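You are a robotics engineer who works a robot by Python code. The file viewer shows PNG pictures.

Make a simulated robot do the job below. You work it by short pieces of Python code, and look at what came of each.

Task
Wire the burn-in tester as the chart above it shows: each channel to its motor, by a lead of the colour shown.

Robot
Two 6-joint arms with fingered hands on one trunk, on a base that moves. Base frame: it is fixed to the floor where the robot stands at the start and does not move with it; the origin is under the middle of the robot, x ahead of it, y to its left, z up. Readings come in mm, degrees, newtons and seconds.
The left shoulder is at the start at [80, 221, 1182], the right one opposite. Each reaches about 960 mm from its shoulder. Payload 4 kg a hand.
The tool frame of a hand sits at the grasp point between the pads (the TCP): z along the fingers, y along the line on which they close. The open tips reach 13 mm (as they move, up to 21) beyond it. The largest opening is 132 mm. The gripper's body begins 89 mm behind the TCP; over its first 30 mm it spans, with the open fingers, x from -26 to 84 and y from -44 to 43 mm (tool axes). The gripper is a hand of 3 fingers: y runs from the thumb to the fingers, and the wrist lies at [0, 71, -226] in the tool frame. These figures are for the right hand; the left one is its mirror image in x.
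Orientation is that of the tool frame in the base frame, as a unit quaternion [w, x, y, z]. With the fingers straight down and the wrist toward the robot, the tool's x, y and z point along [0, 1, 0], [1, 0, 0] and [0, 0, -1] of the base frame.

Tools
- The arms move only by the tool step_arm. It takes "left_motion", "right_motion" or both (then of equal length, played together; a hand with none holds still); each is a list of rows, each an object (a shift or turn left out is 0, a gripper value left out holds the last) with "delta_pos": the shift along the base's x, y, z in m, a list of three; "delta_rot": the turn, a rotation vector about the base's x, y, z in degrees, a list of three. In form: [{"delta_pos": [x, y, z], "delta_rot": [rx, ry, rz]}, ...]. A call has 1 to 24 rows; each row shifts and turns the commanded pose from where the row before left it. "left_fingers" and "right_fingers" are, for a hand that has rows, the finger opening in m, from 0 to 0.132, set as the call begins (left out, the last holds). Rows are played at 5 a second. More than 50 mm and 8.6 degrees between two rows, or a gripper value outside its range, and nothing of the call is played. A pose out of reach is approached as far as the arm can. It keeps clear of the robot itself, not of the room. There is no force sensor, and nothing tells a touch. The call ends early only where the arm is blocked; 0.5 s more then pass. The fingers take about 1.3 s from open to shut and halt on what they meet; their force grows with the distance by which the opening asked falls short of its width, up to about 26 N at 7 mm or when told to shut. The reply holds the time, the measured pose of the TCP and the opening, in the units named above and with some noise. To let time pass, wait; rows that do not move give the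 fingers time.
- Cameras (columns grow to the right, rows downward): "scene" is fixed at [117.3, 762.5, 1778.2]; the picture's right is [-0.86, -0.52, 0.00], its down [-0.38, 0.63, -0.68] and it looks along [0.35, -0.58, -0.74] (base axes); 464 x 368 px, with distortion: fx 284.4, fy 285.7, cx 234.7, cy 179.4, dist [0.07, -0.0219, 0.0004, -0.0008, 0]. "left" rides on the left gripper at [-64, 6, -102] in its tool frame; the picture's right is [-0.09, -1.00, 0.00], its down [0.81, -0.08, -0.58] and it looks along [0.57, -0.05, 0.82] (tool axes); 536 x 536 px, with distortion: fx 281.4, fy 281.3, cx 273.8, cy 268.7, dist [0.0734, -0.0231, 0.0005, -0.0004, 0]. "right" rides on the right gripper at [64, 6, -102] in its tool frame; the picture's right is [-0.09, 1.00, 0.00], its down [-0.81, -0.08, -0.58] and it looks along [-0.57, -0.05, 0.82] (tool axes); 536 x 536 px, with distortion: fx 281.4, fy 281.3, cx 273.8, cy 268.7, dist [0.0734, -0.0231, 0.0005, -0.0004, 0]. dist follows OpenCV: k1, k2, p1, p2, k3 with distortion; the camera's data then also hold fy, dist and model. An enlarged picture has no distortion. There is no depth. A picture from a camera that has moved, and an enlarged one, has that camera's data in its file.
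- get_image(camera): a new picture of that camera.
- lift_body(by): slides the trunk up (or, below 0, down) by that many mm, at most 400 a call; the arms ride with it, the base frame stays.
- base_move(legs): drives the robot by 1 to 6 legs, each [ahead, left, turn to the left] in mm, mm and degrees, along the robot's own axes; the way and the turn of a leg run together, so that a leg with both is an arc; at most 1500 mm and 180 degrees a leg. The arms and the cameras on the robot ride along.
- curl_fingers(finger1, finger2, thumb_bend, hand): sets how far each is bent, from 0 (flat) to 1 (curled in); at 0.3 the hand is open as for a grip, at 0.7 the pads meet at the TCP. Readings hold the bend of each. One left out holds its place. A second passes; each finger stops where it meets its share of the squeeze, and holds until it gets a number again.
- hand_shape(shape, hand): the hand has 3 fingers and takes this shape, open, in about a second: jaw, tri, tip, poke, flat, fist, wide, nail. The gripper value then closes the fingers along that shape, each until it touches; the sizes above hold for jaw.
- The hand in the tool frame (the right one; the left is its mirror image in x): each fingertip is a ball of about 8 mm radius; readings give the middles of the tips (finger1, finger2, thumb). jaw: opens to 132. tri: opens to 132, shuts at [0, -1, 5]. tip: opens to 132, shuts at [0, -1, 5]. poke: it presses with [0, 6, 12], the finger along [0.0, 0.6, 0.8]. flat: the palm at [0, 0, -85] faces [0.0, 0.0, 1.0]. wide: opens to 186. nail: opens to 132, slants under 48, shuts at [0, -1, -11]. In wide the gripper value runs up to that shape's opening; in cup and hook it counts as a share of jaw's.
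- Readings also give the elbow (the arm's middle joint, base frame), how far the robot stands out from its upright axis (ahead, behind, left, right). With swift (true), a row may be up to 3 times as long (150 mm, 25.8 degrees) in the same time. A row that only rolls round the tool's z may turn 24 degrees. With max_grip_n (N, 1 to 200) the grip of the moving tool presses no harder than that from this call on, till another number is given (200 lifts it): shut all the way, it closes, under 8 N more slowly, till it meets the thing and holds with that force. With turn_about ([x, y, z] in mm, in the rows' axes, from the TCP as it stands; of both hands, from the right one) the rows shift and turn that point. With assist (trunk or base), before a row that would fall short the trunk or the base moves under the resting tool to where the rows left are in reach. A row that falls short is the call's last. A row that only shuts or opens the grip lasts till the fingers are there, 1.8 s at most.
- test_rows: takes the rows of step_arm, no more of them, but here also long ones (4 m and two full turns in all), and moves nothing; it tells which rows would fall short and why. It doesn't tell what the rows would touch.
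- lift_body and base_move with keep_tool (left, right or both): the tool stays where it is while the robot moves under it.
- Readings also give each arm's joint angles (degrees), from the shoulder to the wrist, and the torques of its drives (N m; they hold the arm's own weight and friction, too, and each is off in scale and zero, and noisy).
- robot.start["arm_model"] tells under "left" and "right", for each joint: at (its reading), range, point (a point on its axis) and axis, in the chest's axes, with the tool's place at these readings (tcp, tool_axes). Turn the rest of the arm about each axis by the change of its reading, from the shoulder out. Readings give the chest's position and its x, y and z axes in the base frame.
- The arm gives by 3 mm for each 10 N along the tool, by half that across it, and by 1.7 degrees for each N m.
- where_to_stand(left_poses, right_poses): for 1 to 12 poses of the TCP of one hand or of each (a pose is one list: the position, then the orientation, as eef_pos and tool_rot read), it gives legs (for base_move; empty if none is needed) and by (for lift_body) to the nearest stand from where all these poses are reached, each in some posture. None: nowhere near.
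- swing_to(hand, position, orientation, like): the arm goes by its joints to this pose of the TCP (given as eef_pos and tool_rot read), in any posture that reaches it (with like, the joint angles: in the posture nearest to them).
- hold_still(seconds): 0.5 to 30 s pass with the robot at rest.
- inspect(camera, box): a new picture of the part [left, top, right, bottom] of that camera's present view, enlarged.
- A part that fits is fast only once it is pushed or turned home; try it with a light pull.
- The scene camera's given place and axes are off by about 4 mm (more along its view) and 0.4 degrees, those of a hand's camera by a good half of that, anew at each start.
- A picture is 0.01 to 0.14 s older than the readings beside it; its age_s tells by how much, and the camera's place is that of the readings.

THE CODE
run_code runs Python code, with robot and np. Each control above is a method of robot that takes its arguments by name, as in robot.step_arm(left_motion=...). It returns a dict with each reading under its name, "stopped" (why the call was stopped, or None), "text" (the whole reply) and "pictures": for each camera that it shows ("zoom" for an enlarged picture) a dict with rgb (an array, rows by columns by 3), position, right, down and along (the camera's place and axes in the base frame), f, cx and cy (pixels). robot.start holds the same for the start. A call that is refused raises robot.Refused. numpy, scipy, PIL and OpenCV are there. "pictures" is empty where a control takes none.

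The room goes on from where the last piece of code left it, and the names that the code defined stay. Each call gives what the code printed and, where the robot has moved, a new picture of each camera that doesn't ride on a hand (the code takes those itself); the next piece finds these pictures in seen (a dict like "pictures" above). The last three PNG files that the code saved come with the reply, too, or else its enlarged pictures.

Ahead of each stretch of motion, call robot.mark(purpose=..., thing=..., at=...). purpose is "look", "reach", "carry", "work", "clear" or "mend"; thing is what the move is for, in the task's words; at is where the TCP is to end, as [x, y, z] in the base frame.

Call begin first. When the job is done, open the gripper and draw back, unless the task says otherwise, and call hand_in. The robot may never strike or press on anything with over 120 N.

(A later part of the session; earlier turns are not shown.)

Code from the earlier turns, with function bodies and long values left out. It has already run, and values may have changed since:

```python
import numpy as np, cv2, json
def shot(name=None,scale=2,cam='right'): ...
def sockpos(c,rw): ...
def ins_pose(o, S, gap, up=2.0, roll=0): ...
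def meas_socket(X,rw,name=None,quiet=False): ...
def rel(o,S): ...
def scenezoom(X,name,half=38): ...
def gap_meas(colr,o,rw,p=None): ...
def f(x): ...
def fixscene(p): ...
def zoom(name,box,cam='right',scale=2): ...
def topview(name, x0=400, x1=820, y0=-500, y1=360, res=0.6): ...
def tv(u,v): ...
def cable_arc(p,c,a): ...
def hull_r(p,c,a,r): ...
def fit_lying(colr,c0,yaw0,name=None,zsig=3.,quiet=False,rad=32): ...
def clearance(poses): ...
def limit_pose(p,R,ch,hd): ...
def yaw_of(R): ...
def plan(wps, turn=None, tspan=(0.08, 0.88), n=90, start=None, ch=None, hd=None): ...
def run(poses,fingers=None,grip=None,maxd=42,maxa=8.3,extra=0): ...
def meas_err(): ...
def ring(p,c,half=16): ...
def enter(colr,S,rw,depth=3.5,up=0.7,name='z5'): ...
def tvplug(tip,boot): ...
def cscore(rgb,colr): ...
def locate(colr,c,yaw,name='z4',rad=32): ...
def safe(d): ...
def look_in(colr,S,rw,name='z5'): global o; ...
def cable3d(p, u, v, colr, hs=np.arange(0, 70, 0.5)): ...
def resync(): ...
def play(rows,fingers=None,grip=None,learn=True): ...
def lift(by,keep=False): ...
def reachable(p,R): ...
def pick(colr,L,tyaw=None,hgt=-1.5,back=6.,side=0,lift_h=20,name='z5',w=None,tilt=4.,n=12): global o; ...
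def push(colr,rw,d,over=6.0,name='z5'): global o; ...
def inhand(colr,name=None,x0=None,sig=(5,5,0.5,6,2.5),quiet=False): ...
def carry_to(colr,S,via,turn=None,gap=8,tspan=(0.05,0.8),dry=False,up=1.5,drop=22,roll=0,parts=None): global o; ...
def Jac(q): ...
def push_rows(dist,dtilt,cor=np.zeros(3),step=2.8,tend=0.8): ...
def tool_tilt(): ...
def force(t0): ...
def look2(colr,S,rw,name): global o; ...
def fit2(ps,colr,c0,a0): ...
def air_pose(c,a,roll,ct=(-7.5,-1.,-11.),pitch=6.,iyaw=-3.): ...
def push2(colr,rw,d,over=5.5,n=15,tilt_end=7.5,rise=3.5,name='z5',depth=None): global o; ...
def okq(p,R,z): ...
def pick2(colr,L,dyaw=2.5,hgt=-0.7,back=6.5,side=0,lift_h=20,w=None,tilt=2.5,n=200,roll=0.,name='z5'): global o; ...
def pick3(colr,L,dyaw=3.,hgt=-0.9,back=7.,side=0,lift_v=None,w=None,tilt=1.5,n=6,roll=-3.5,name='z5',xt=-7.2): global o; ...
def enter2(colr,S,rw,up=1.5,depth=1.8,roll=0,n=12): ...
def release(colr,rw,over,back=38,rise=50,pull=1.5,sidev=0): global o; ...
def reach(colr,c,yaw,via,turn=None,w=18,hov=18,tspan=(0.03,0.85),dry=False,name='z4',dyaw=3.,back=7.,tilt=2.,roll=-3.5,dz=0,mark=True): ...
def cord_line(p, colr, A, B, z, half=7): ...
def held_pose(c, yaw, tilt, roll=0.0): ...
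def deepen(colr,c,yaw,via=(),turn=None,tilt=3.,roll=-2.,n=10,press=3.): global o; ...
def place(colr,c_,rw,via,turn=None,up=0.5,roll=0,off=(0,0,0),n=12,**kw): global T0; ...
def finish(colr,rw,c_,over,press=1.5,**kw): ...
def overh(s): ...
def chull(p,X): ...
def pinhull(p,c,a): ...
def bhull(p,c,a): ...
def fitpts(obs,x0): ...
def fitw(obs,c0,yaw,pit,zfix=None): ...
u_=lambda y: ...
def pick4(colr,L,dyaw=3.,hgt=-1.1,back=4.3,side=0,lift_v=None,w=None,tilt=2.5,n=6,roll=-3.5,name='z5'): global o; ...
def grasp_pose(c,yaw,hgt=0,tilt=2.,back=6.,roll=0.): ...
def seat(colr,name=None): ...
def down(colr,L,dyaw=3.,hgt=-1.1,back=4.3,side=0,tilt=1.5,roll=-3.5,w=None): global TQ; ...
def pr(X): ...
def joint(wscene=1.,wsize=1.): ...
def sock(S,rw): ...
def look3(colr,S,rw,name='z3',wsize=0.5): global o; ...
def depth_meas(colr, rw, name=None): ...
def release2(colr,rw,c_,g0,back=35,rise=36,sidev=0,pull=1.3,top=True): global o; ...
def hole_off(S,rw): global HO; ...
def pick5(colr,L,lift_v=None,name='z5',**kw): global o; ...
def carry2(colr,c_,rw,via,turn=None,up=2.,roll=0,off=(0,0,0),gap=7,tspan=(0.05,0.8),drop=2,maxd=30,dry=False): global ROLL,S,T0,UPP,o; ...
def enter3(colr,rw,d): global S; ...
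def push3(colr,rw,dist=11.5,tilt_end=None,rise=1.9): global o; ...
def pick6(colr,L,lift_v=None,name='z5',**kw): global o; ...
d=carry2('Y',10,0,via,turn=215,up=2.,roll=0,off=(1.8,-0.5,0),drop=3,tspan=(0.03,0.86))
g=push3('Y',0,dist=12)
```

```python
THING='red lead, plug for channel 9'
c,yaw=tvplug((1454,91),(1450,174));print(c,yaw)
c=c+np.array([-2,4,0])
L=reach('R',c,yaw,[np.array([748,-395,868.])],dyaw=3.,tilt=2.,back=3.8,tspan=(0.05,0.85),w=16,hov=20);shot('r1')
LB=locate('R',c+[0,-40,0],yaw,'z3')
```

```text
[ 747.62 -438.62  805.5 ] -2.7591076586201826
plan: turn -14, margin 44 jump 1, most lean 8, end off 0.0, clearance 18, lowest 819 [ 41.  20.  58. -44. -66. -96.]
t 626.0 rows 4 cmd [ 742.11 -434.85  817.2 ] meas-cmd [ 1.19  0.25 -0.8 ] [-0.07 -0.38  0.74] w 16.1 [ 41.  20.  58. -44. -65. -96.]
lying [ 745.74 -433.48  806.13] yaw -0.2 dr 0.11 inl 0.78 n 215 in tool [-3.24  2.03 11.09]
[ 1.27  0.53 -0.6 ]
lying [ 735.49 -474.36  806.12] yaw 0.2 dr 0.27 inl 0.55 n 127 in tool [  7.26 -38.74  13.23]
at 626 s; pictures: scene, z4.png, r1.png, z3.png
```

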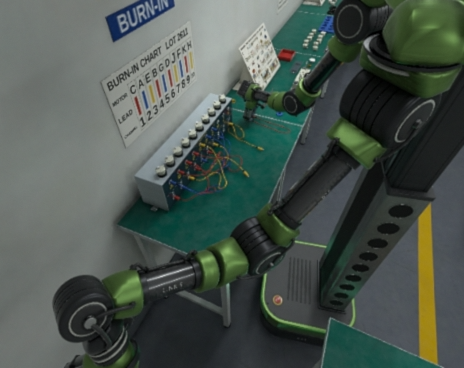

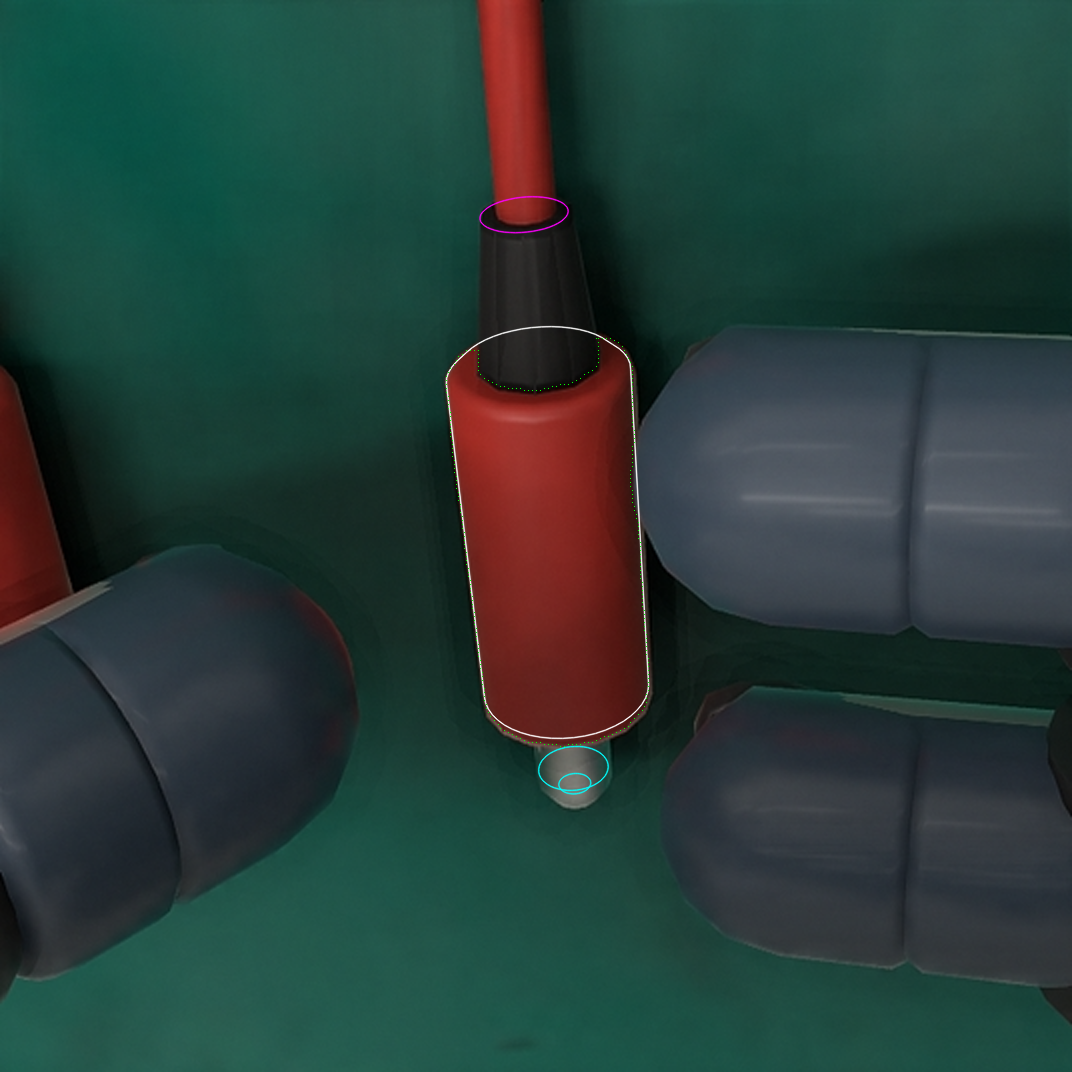

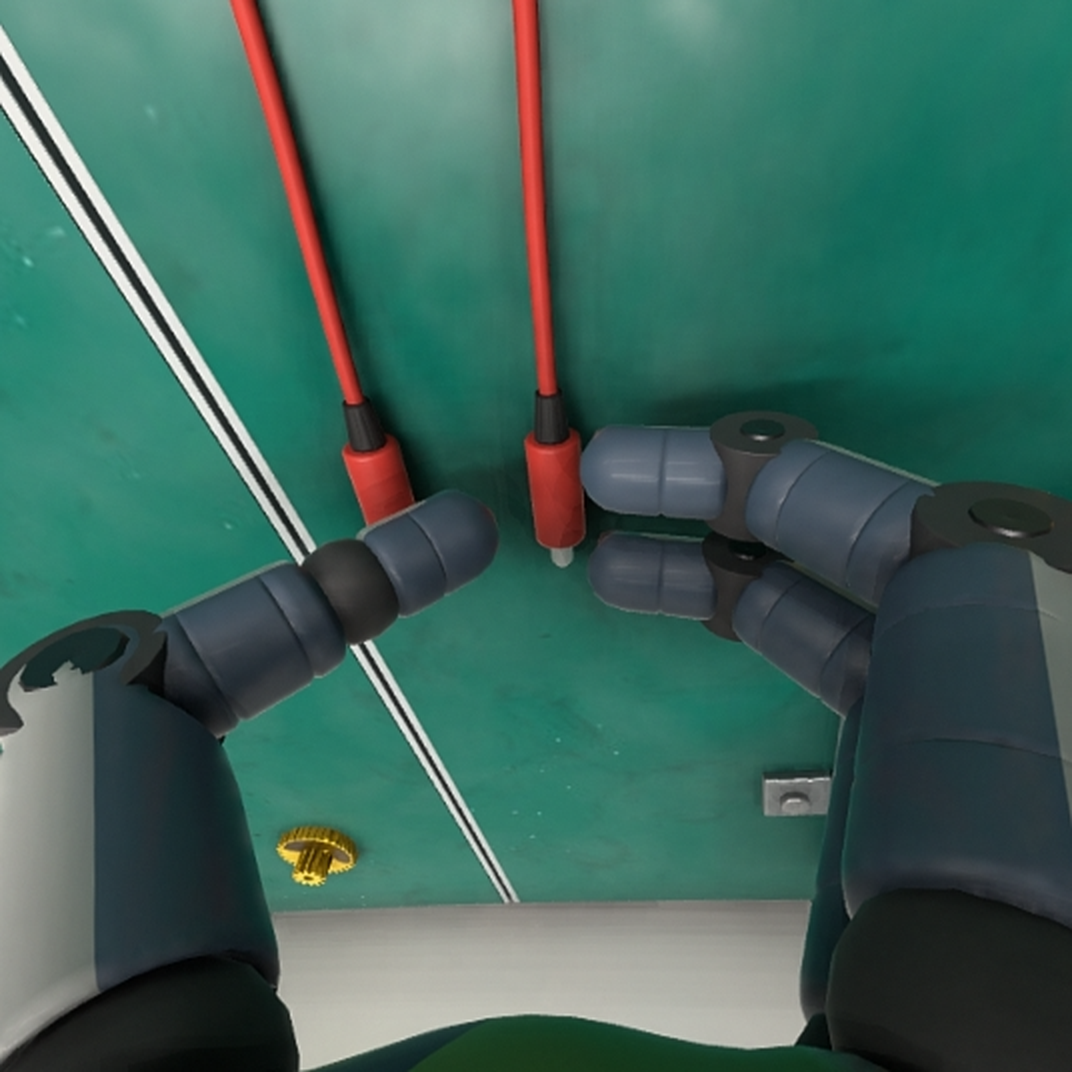

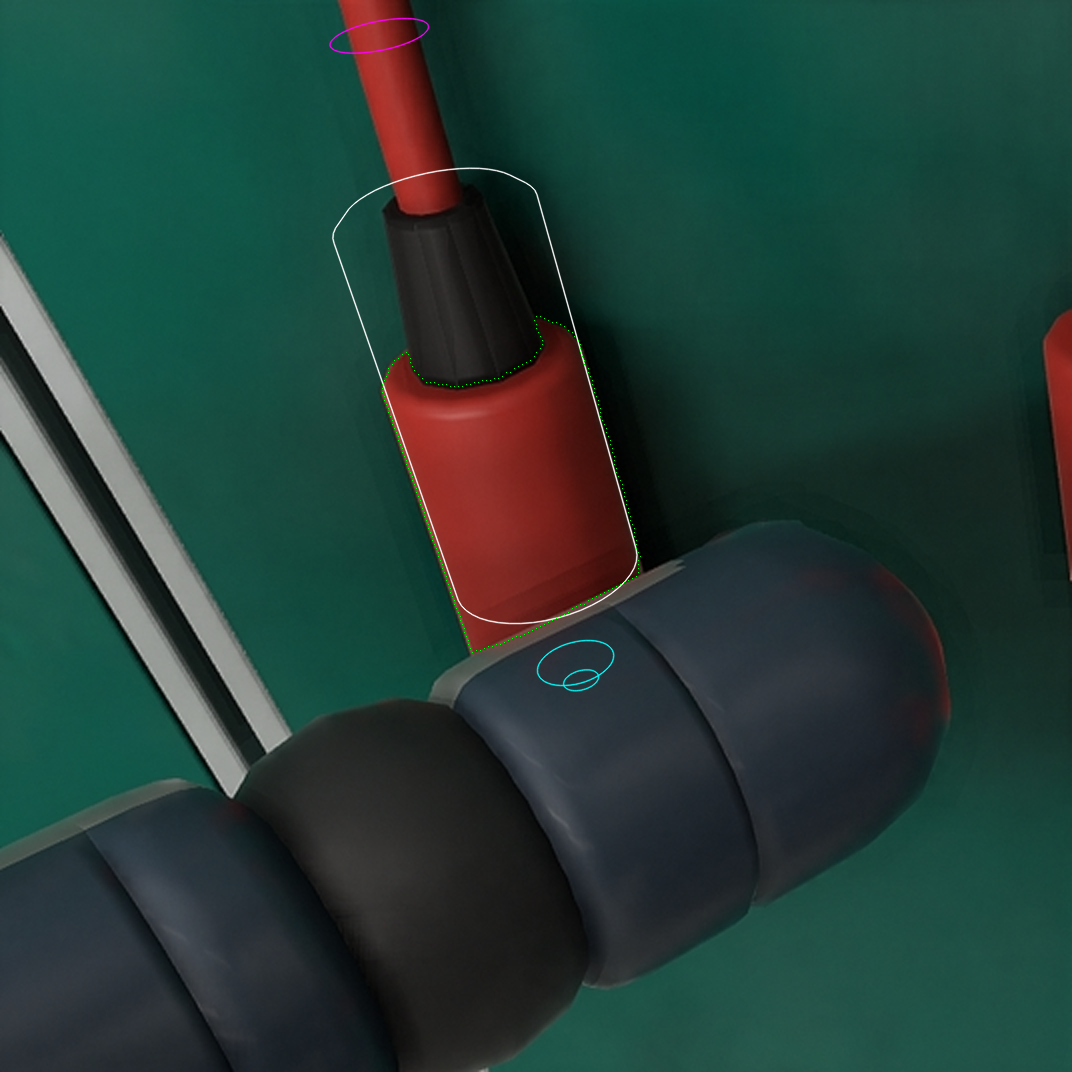

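```python
pick6('R',L,back=3.6,tilt=2.,hgt=-1.5);shot('r1')
```

```text
shift [-0.5  0.3  0. ] err [ 1.94 -0.32 -0.7 ]
down: z 798.1 [2.36 0.19 2.35]
force fwd -0.7 along -3.1 up -1.8, moment about left -0.29
t 628.5 w 7.4 [[12.4, 11.0, -10.9], [-12.9, 10.7, -11.0], [0.1, -11.3, -11.9]] meas-cmd [3.38 0.55 1.7 ]
seat: thumb 477.0 finger 622.9 gap 145.8 | front 898.2 junction 497.3 length 400.9 w 7.4
seat: thumb 505.5 finger 605.9 gap 100.4 | front 911.6 junction 503.1 length 408.5 w 6.8
in hand [-3.45 -0.71 -9.2  -5.54 -0.51] tip [-25.35  -2.83  -9.4 ] inl 0.86 n 118
at 630 s; pictures: scene, z3.png, z5.png, r1.png
```

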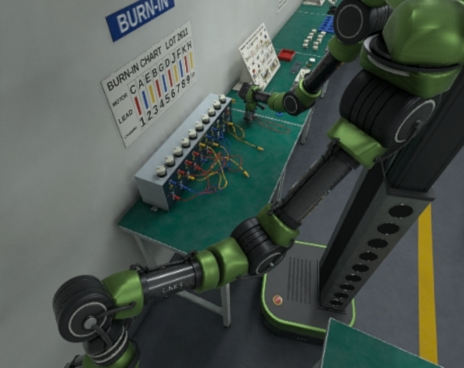

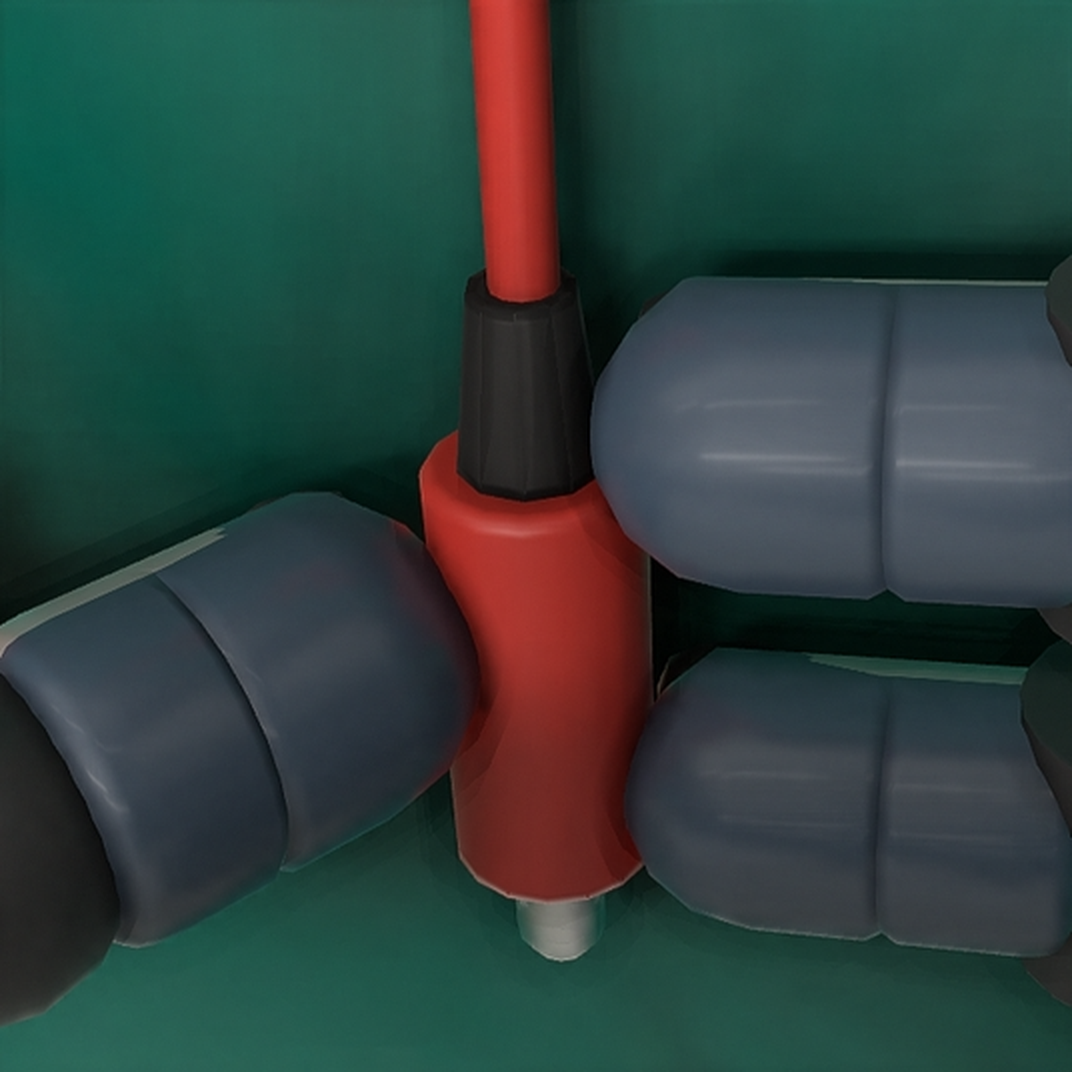

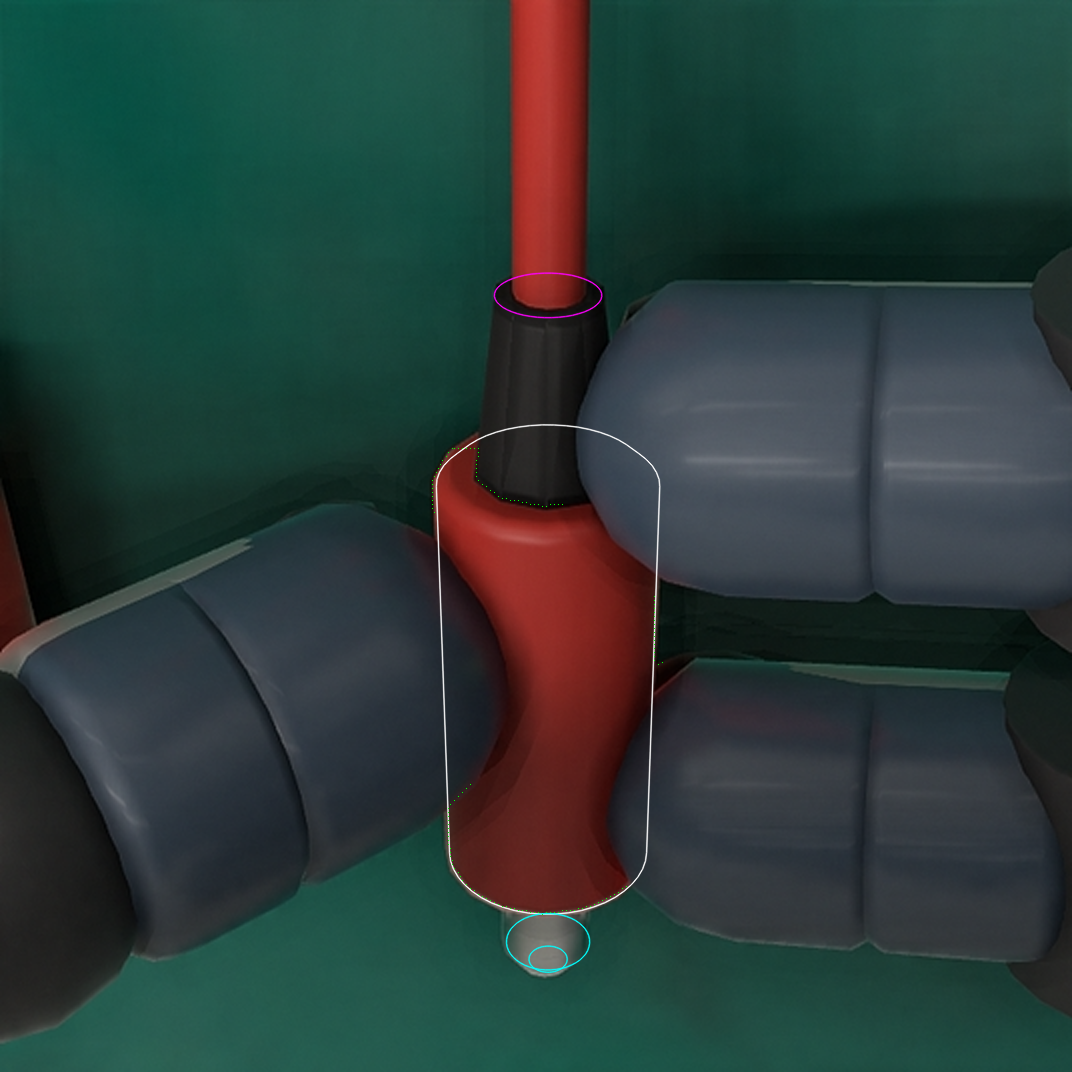

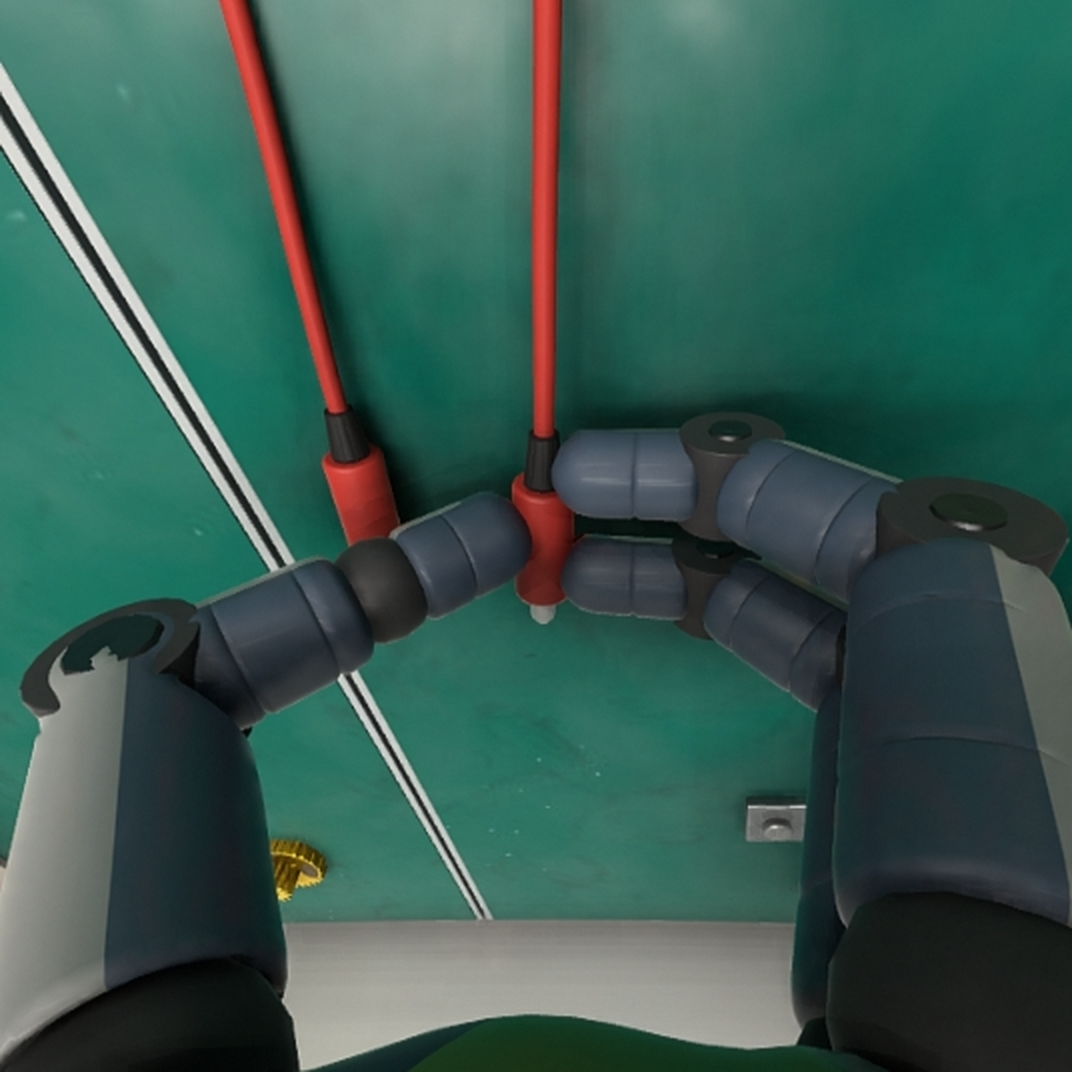

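```python
d=carry2('R',9,0,[np.array([738,-402,858.]),np.array([732,-325,876.]),np.array([733,-262,858.])],up=2.5,roll=1,off=(1.5,-0.3,0),drop=4,tspan=(0.05,0.8));shot('r1')
```

```text
plan: turn 10, margin 36 jump 1, most lean 4, end off 0.0, clearance 8, lowest 811 [ 21.  14.  70. -39. -75. -96.]
t 632.4 rows 12 [ 768.3  -247.14  831.13] err [ 1.4   0.6  -0.54] [ 21.  15.  69. -39. -74. -96.]
seat: thumb 503.6 finger 600.8 gap 97.2 | front 902.7 junction 501.6 length 401.1 w 5.4
hole offset [-0.25 -0.46] r 3.42 ring 9.29 True
hand [-3.1  -0.81 -9.08 -5.45  0.81] | socket by size fwd -0.59 n 521 | tip rel socket: fwd -6.73 along 0.54 up 0.57 axis yaw/pitch 7.7 1.2
at 632 s; pictures: scene, z2.png, r1.png
```

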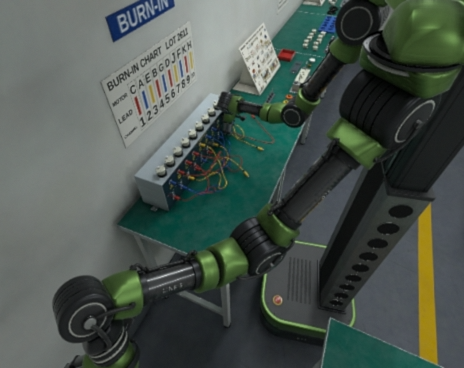

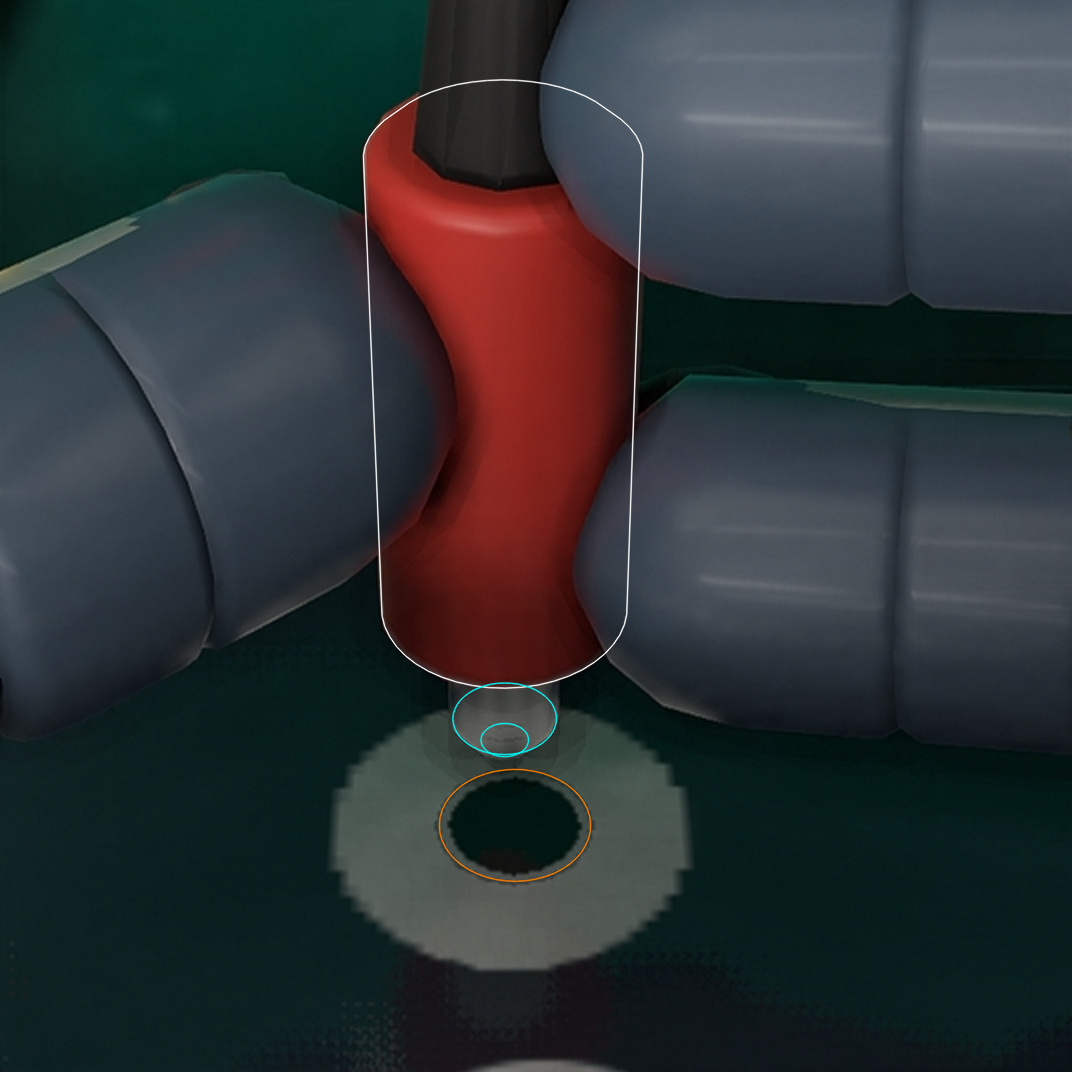

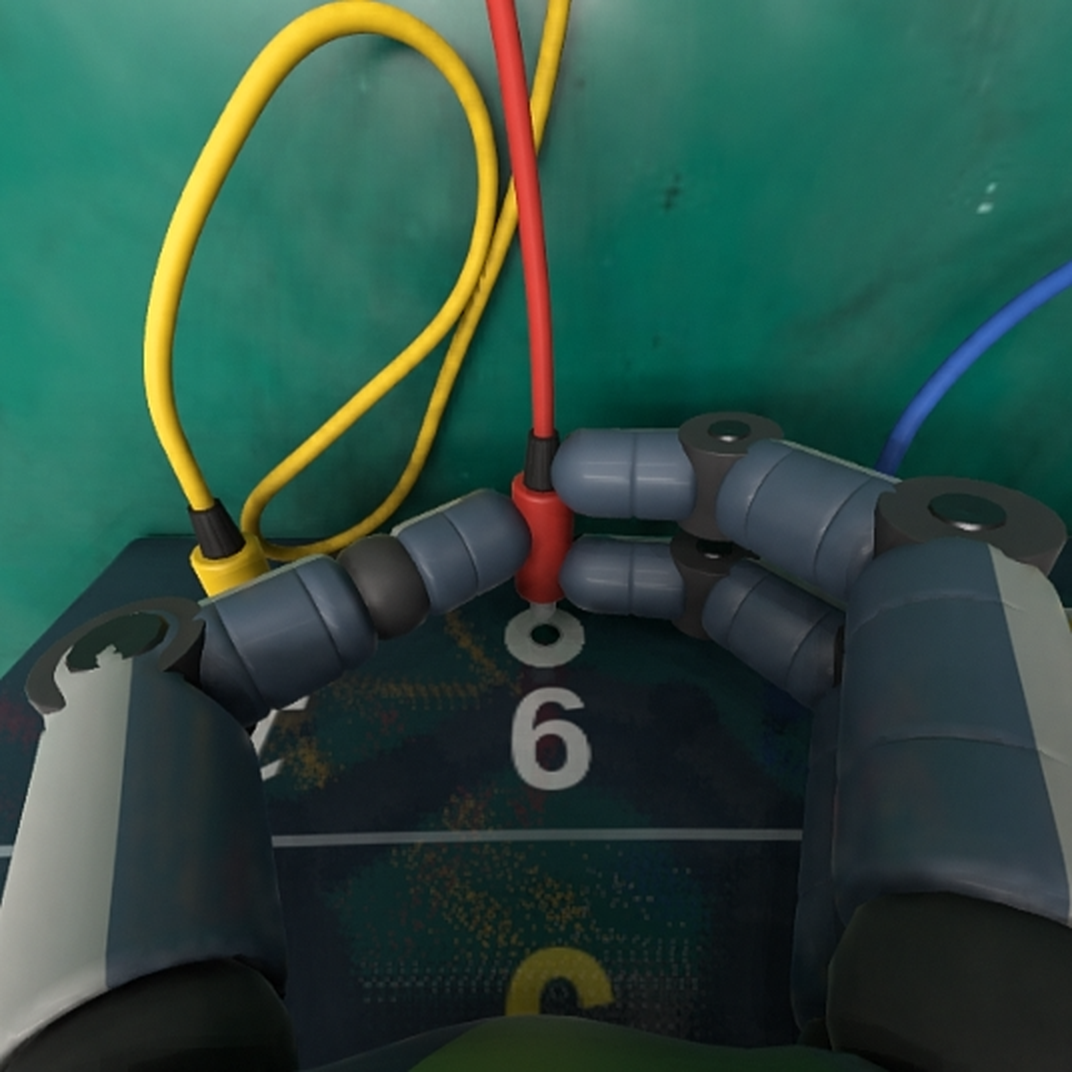

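```python
s=enter3('R',0,d)
```

```text
hand [-2.97 -0.78 -9.21 -5.63  1.26] | socket by size fwd 0.94 n 428 | tip rel socket: fwd -2.60 along 0.16 up -0.13 axis yaw/pitch 7.4 2.1
seat: thumb 518.0 finger 600.7 gap 82.7 | front 910.6 junction 499.7 length 410.9 w 5.8
force fwd 2.3 along -0.3 up 0.4, moment about left -0.16
at 634 s; pictures: scene, z3.png, z4.png
```

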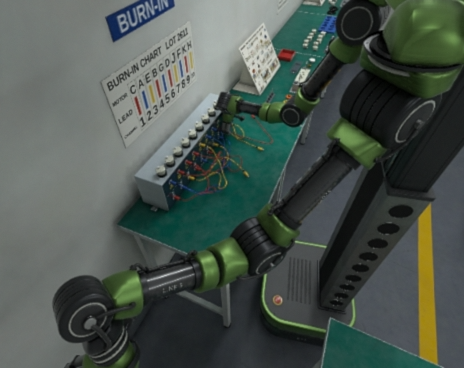

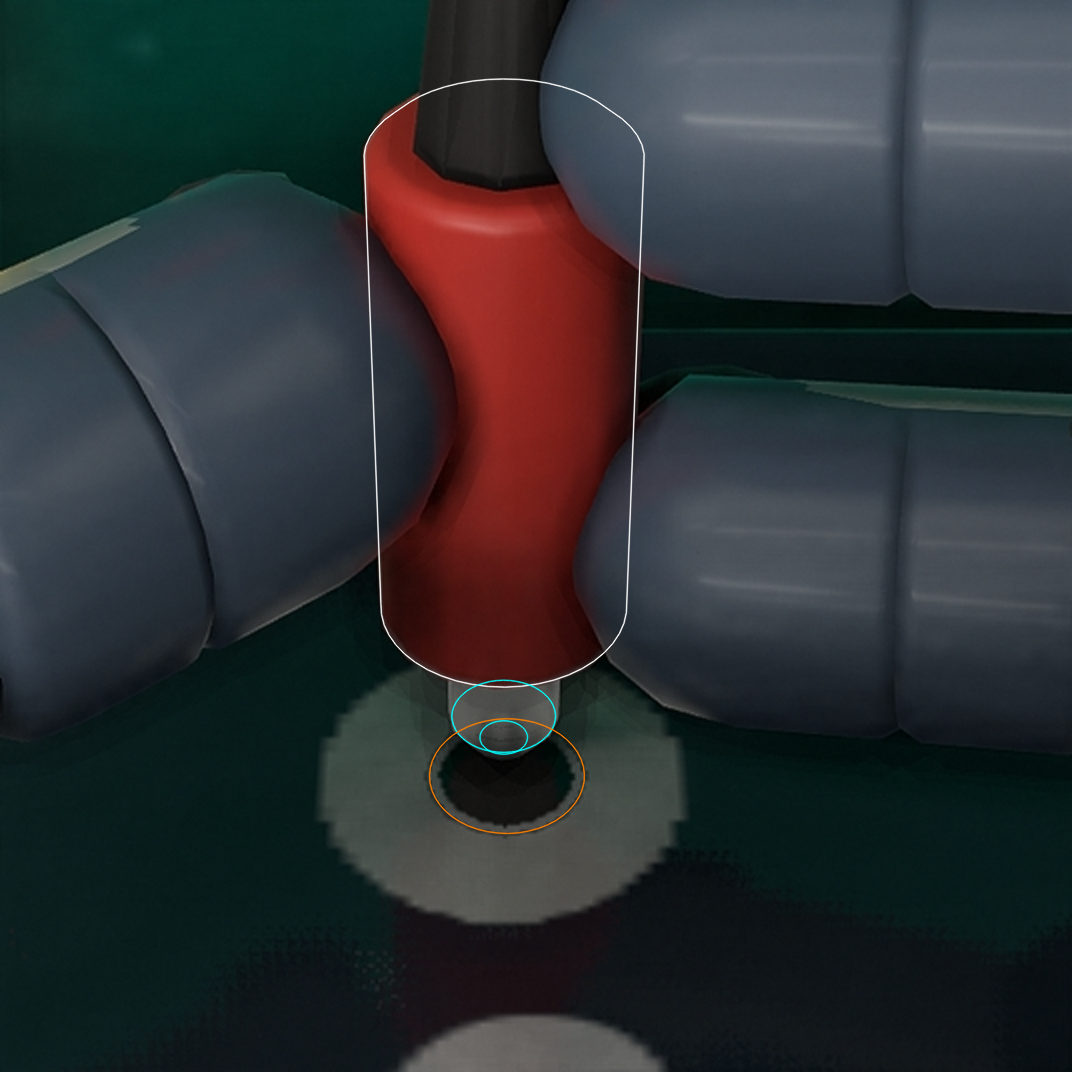

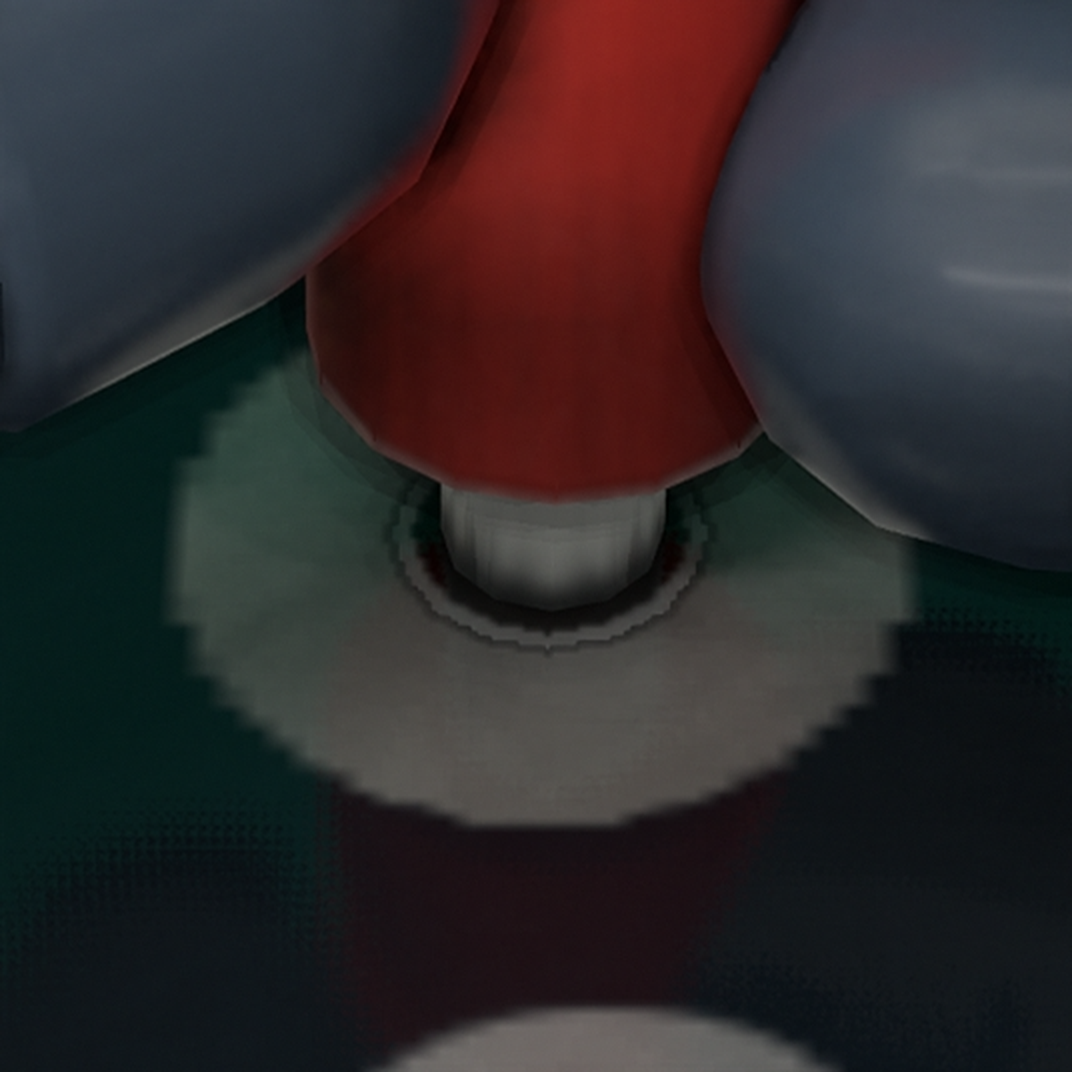

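```python
print(tool_tilt());g=push3('R',0,dist=12)
```

```text
3.31214902710252
lag 5.0
force fwd 17.1 along -1.1 up -1.3, moment about left 0.64
seat: thumb 517.9 finger 600.7 gap 82.8 | front 889.4 junction 503.0 length 386.4 w 5.6
in hand [-2.57 -0.58 -8.97 -5.37  4.29] tip [-24.41  -2.63  -7.32] inl 0.83 n 117
gap 0.95 (edge -0.75, contrast 4.80)
at 636 s; pictures: scene, z5.png
```

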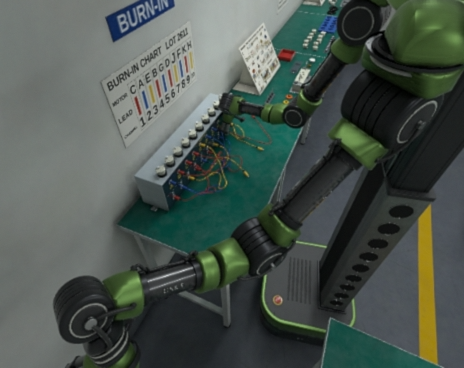

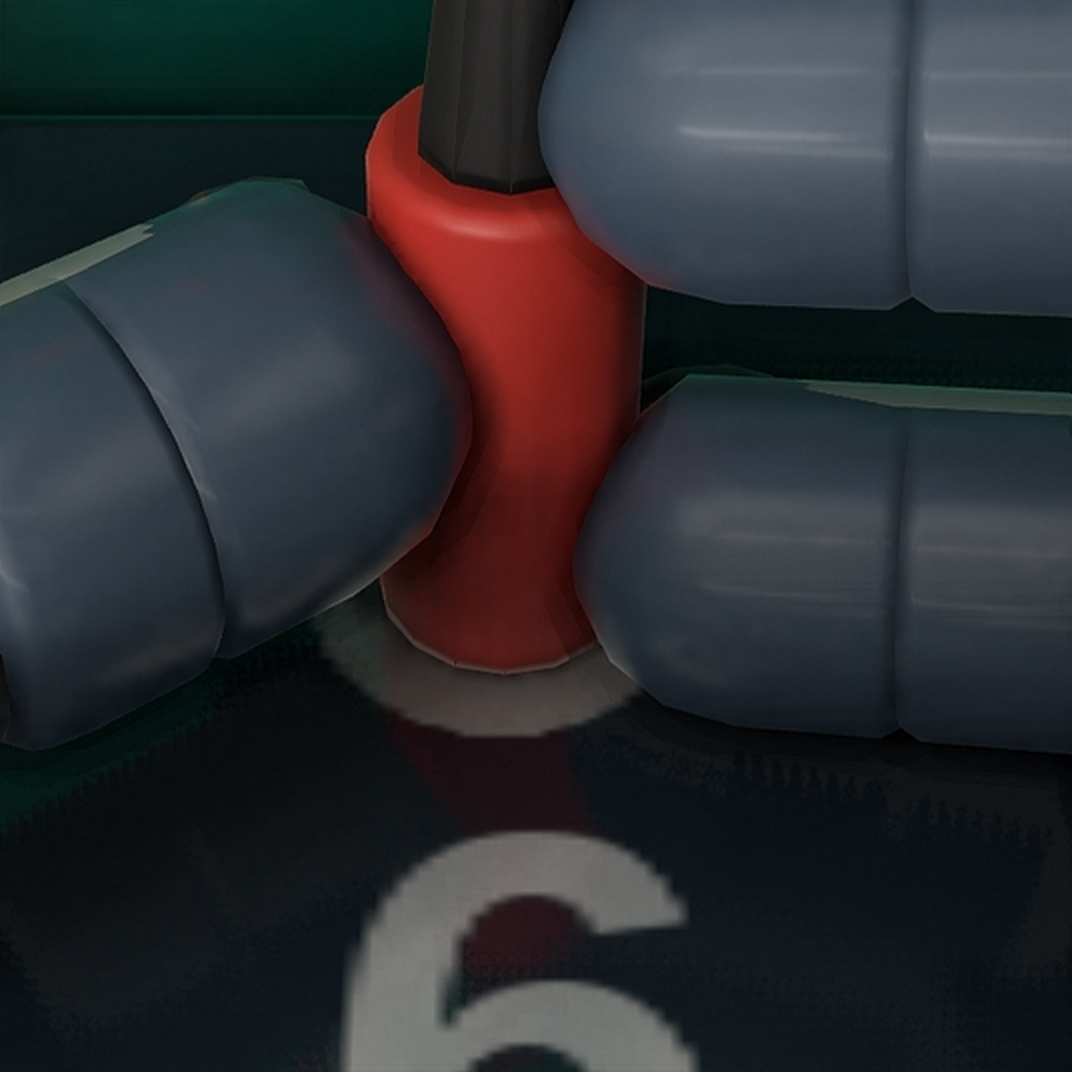

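```python
release2('R',0,9,g,back=36,rise=45,sidev=5,pull=1.8);shot('r1')
```

```text
force fwd -6.1 along -1.2 up 3.4, moment about left -1.61
gap 0.90 (edge -0.60, contrast 5.02)
t 639.2 cmd [ 748.57 -254.35  877.24] meas-cmd [ 1.23 -0.55  1.46] [-0.18 -0.58  0.57] w 21.3
at 639 s; pictures: scene, z5.png, top.png, r1.png
```

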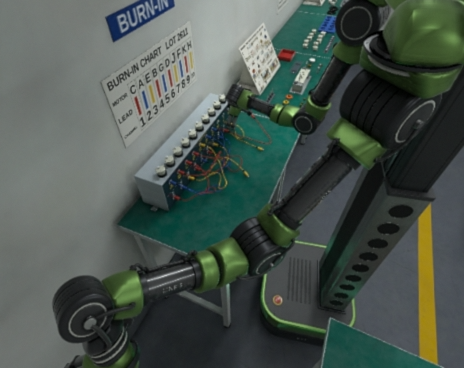

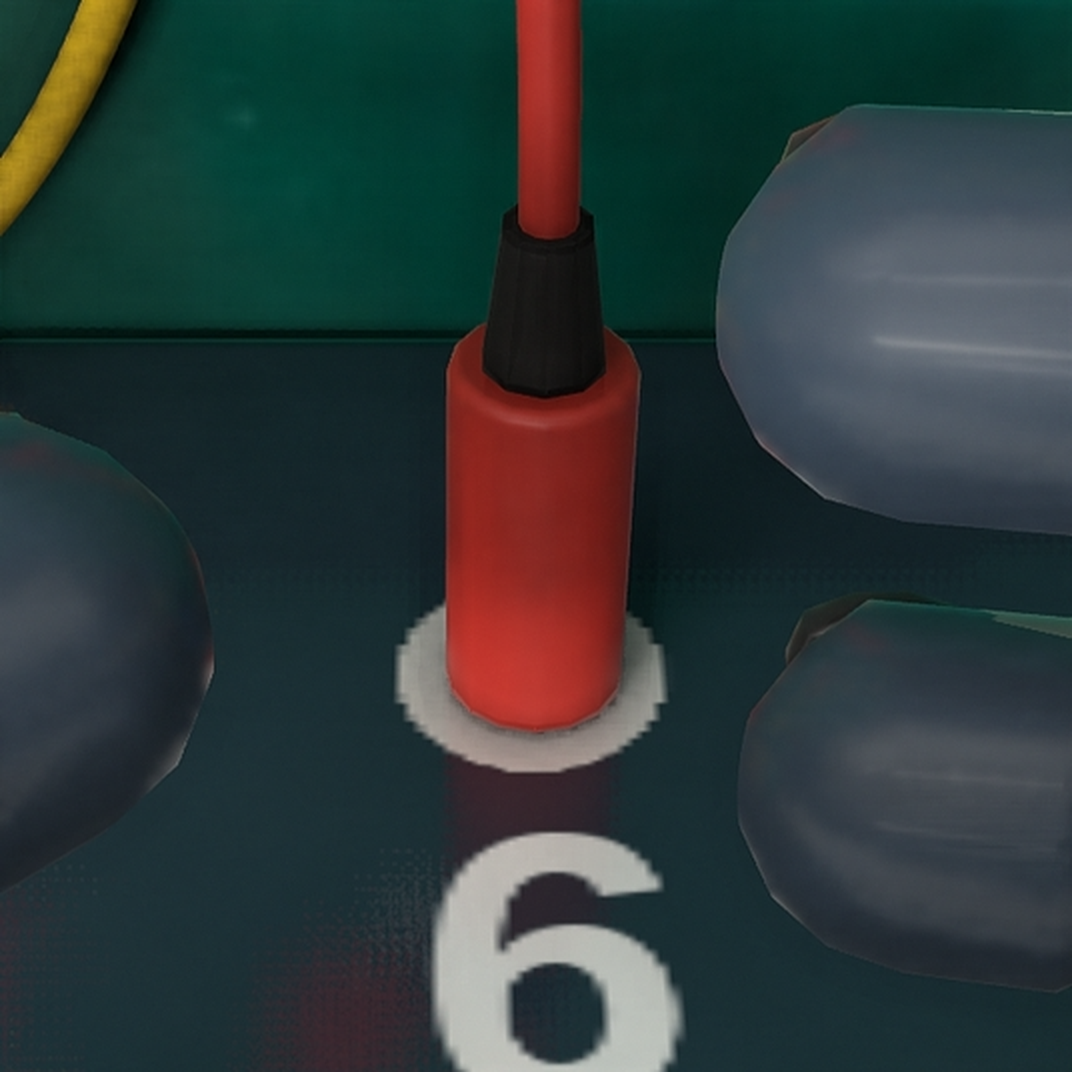

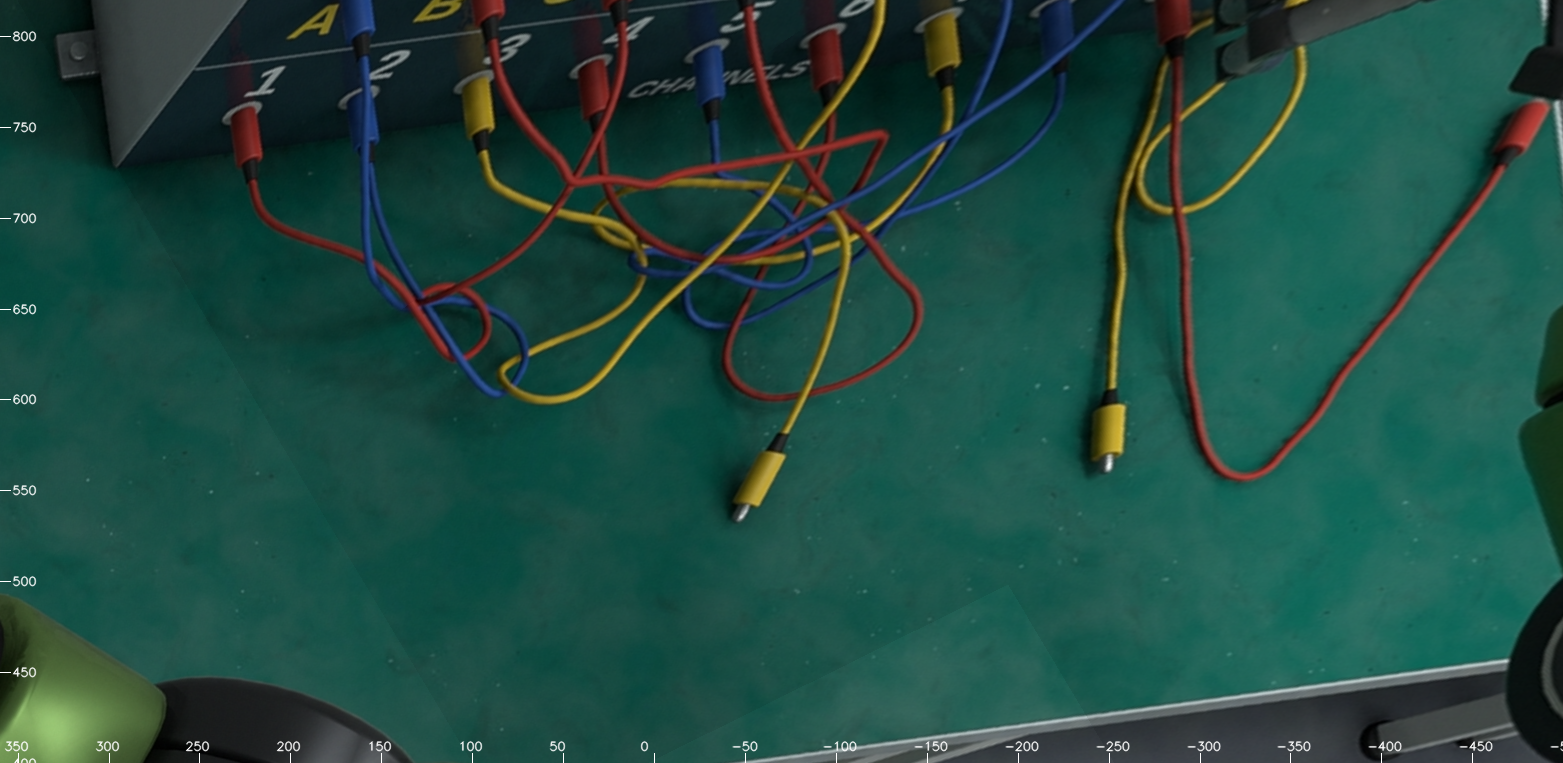

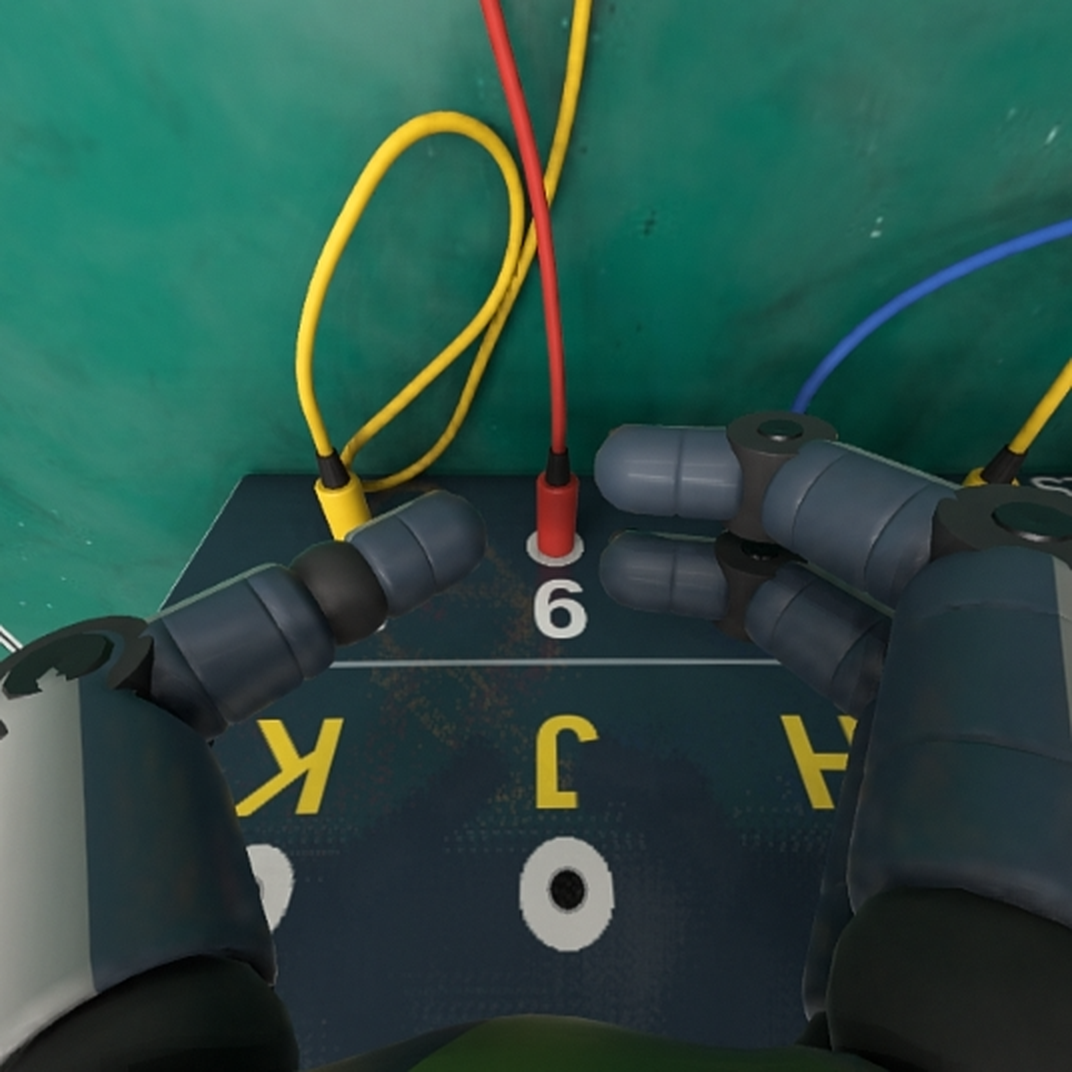

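```python
THING='yellow lead from channel 10, plug for motor H'
c,yaw=tvplug((1107,471),(1111,390));print(c,yaw)
c=c+np.array([0,4,0])
L=reach('Y',c,yaw,[np.array([680,-245,890.]),np.array([605,-243,880.])],turn=-195,dyaw=3.,tilt=2.,back=3.8,tspan=(0.02,0.85),w=17,hov=20);shot('r1')
```

```text
[ 582.73 -249.93  805.5 ] 177.17287542183865
plan: turn -193, margin 5 jump 4, most lean 29, end off 0.0, clearance 22, lowest 819 [  46.   -3.   87.   39. -104.   69.]
t 645.6 rows 26 cmd [ 586.24 -245.71  817.2 ] meas-cmd [1.36 0.11 0.4 ] [0.18 0.85 0.48] w 16.8 [  46.   -2.   87.   39. -106.   69.]
lying [ 580.81 -246.17  804.41] yaw 176.6 dr 0.19 inl 0.86 n 233 in tool [-4.98  1.22 12.92]
[1.26 1.06 1.15]
at 646 s; pictures: scene, z4.png, r1.png
```

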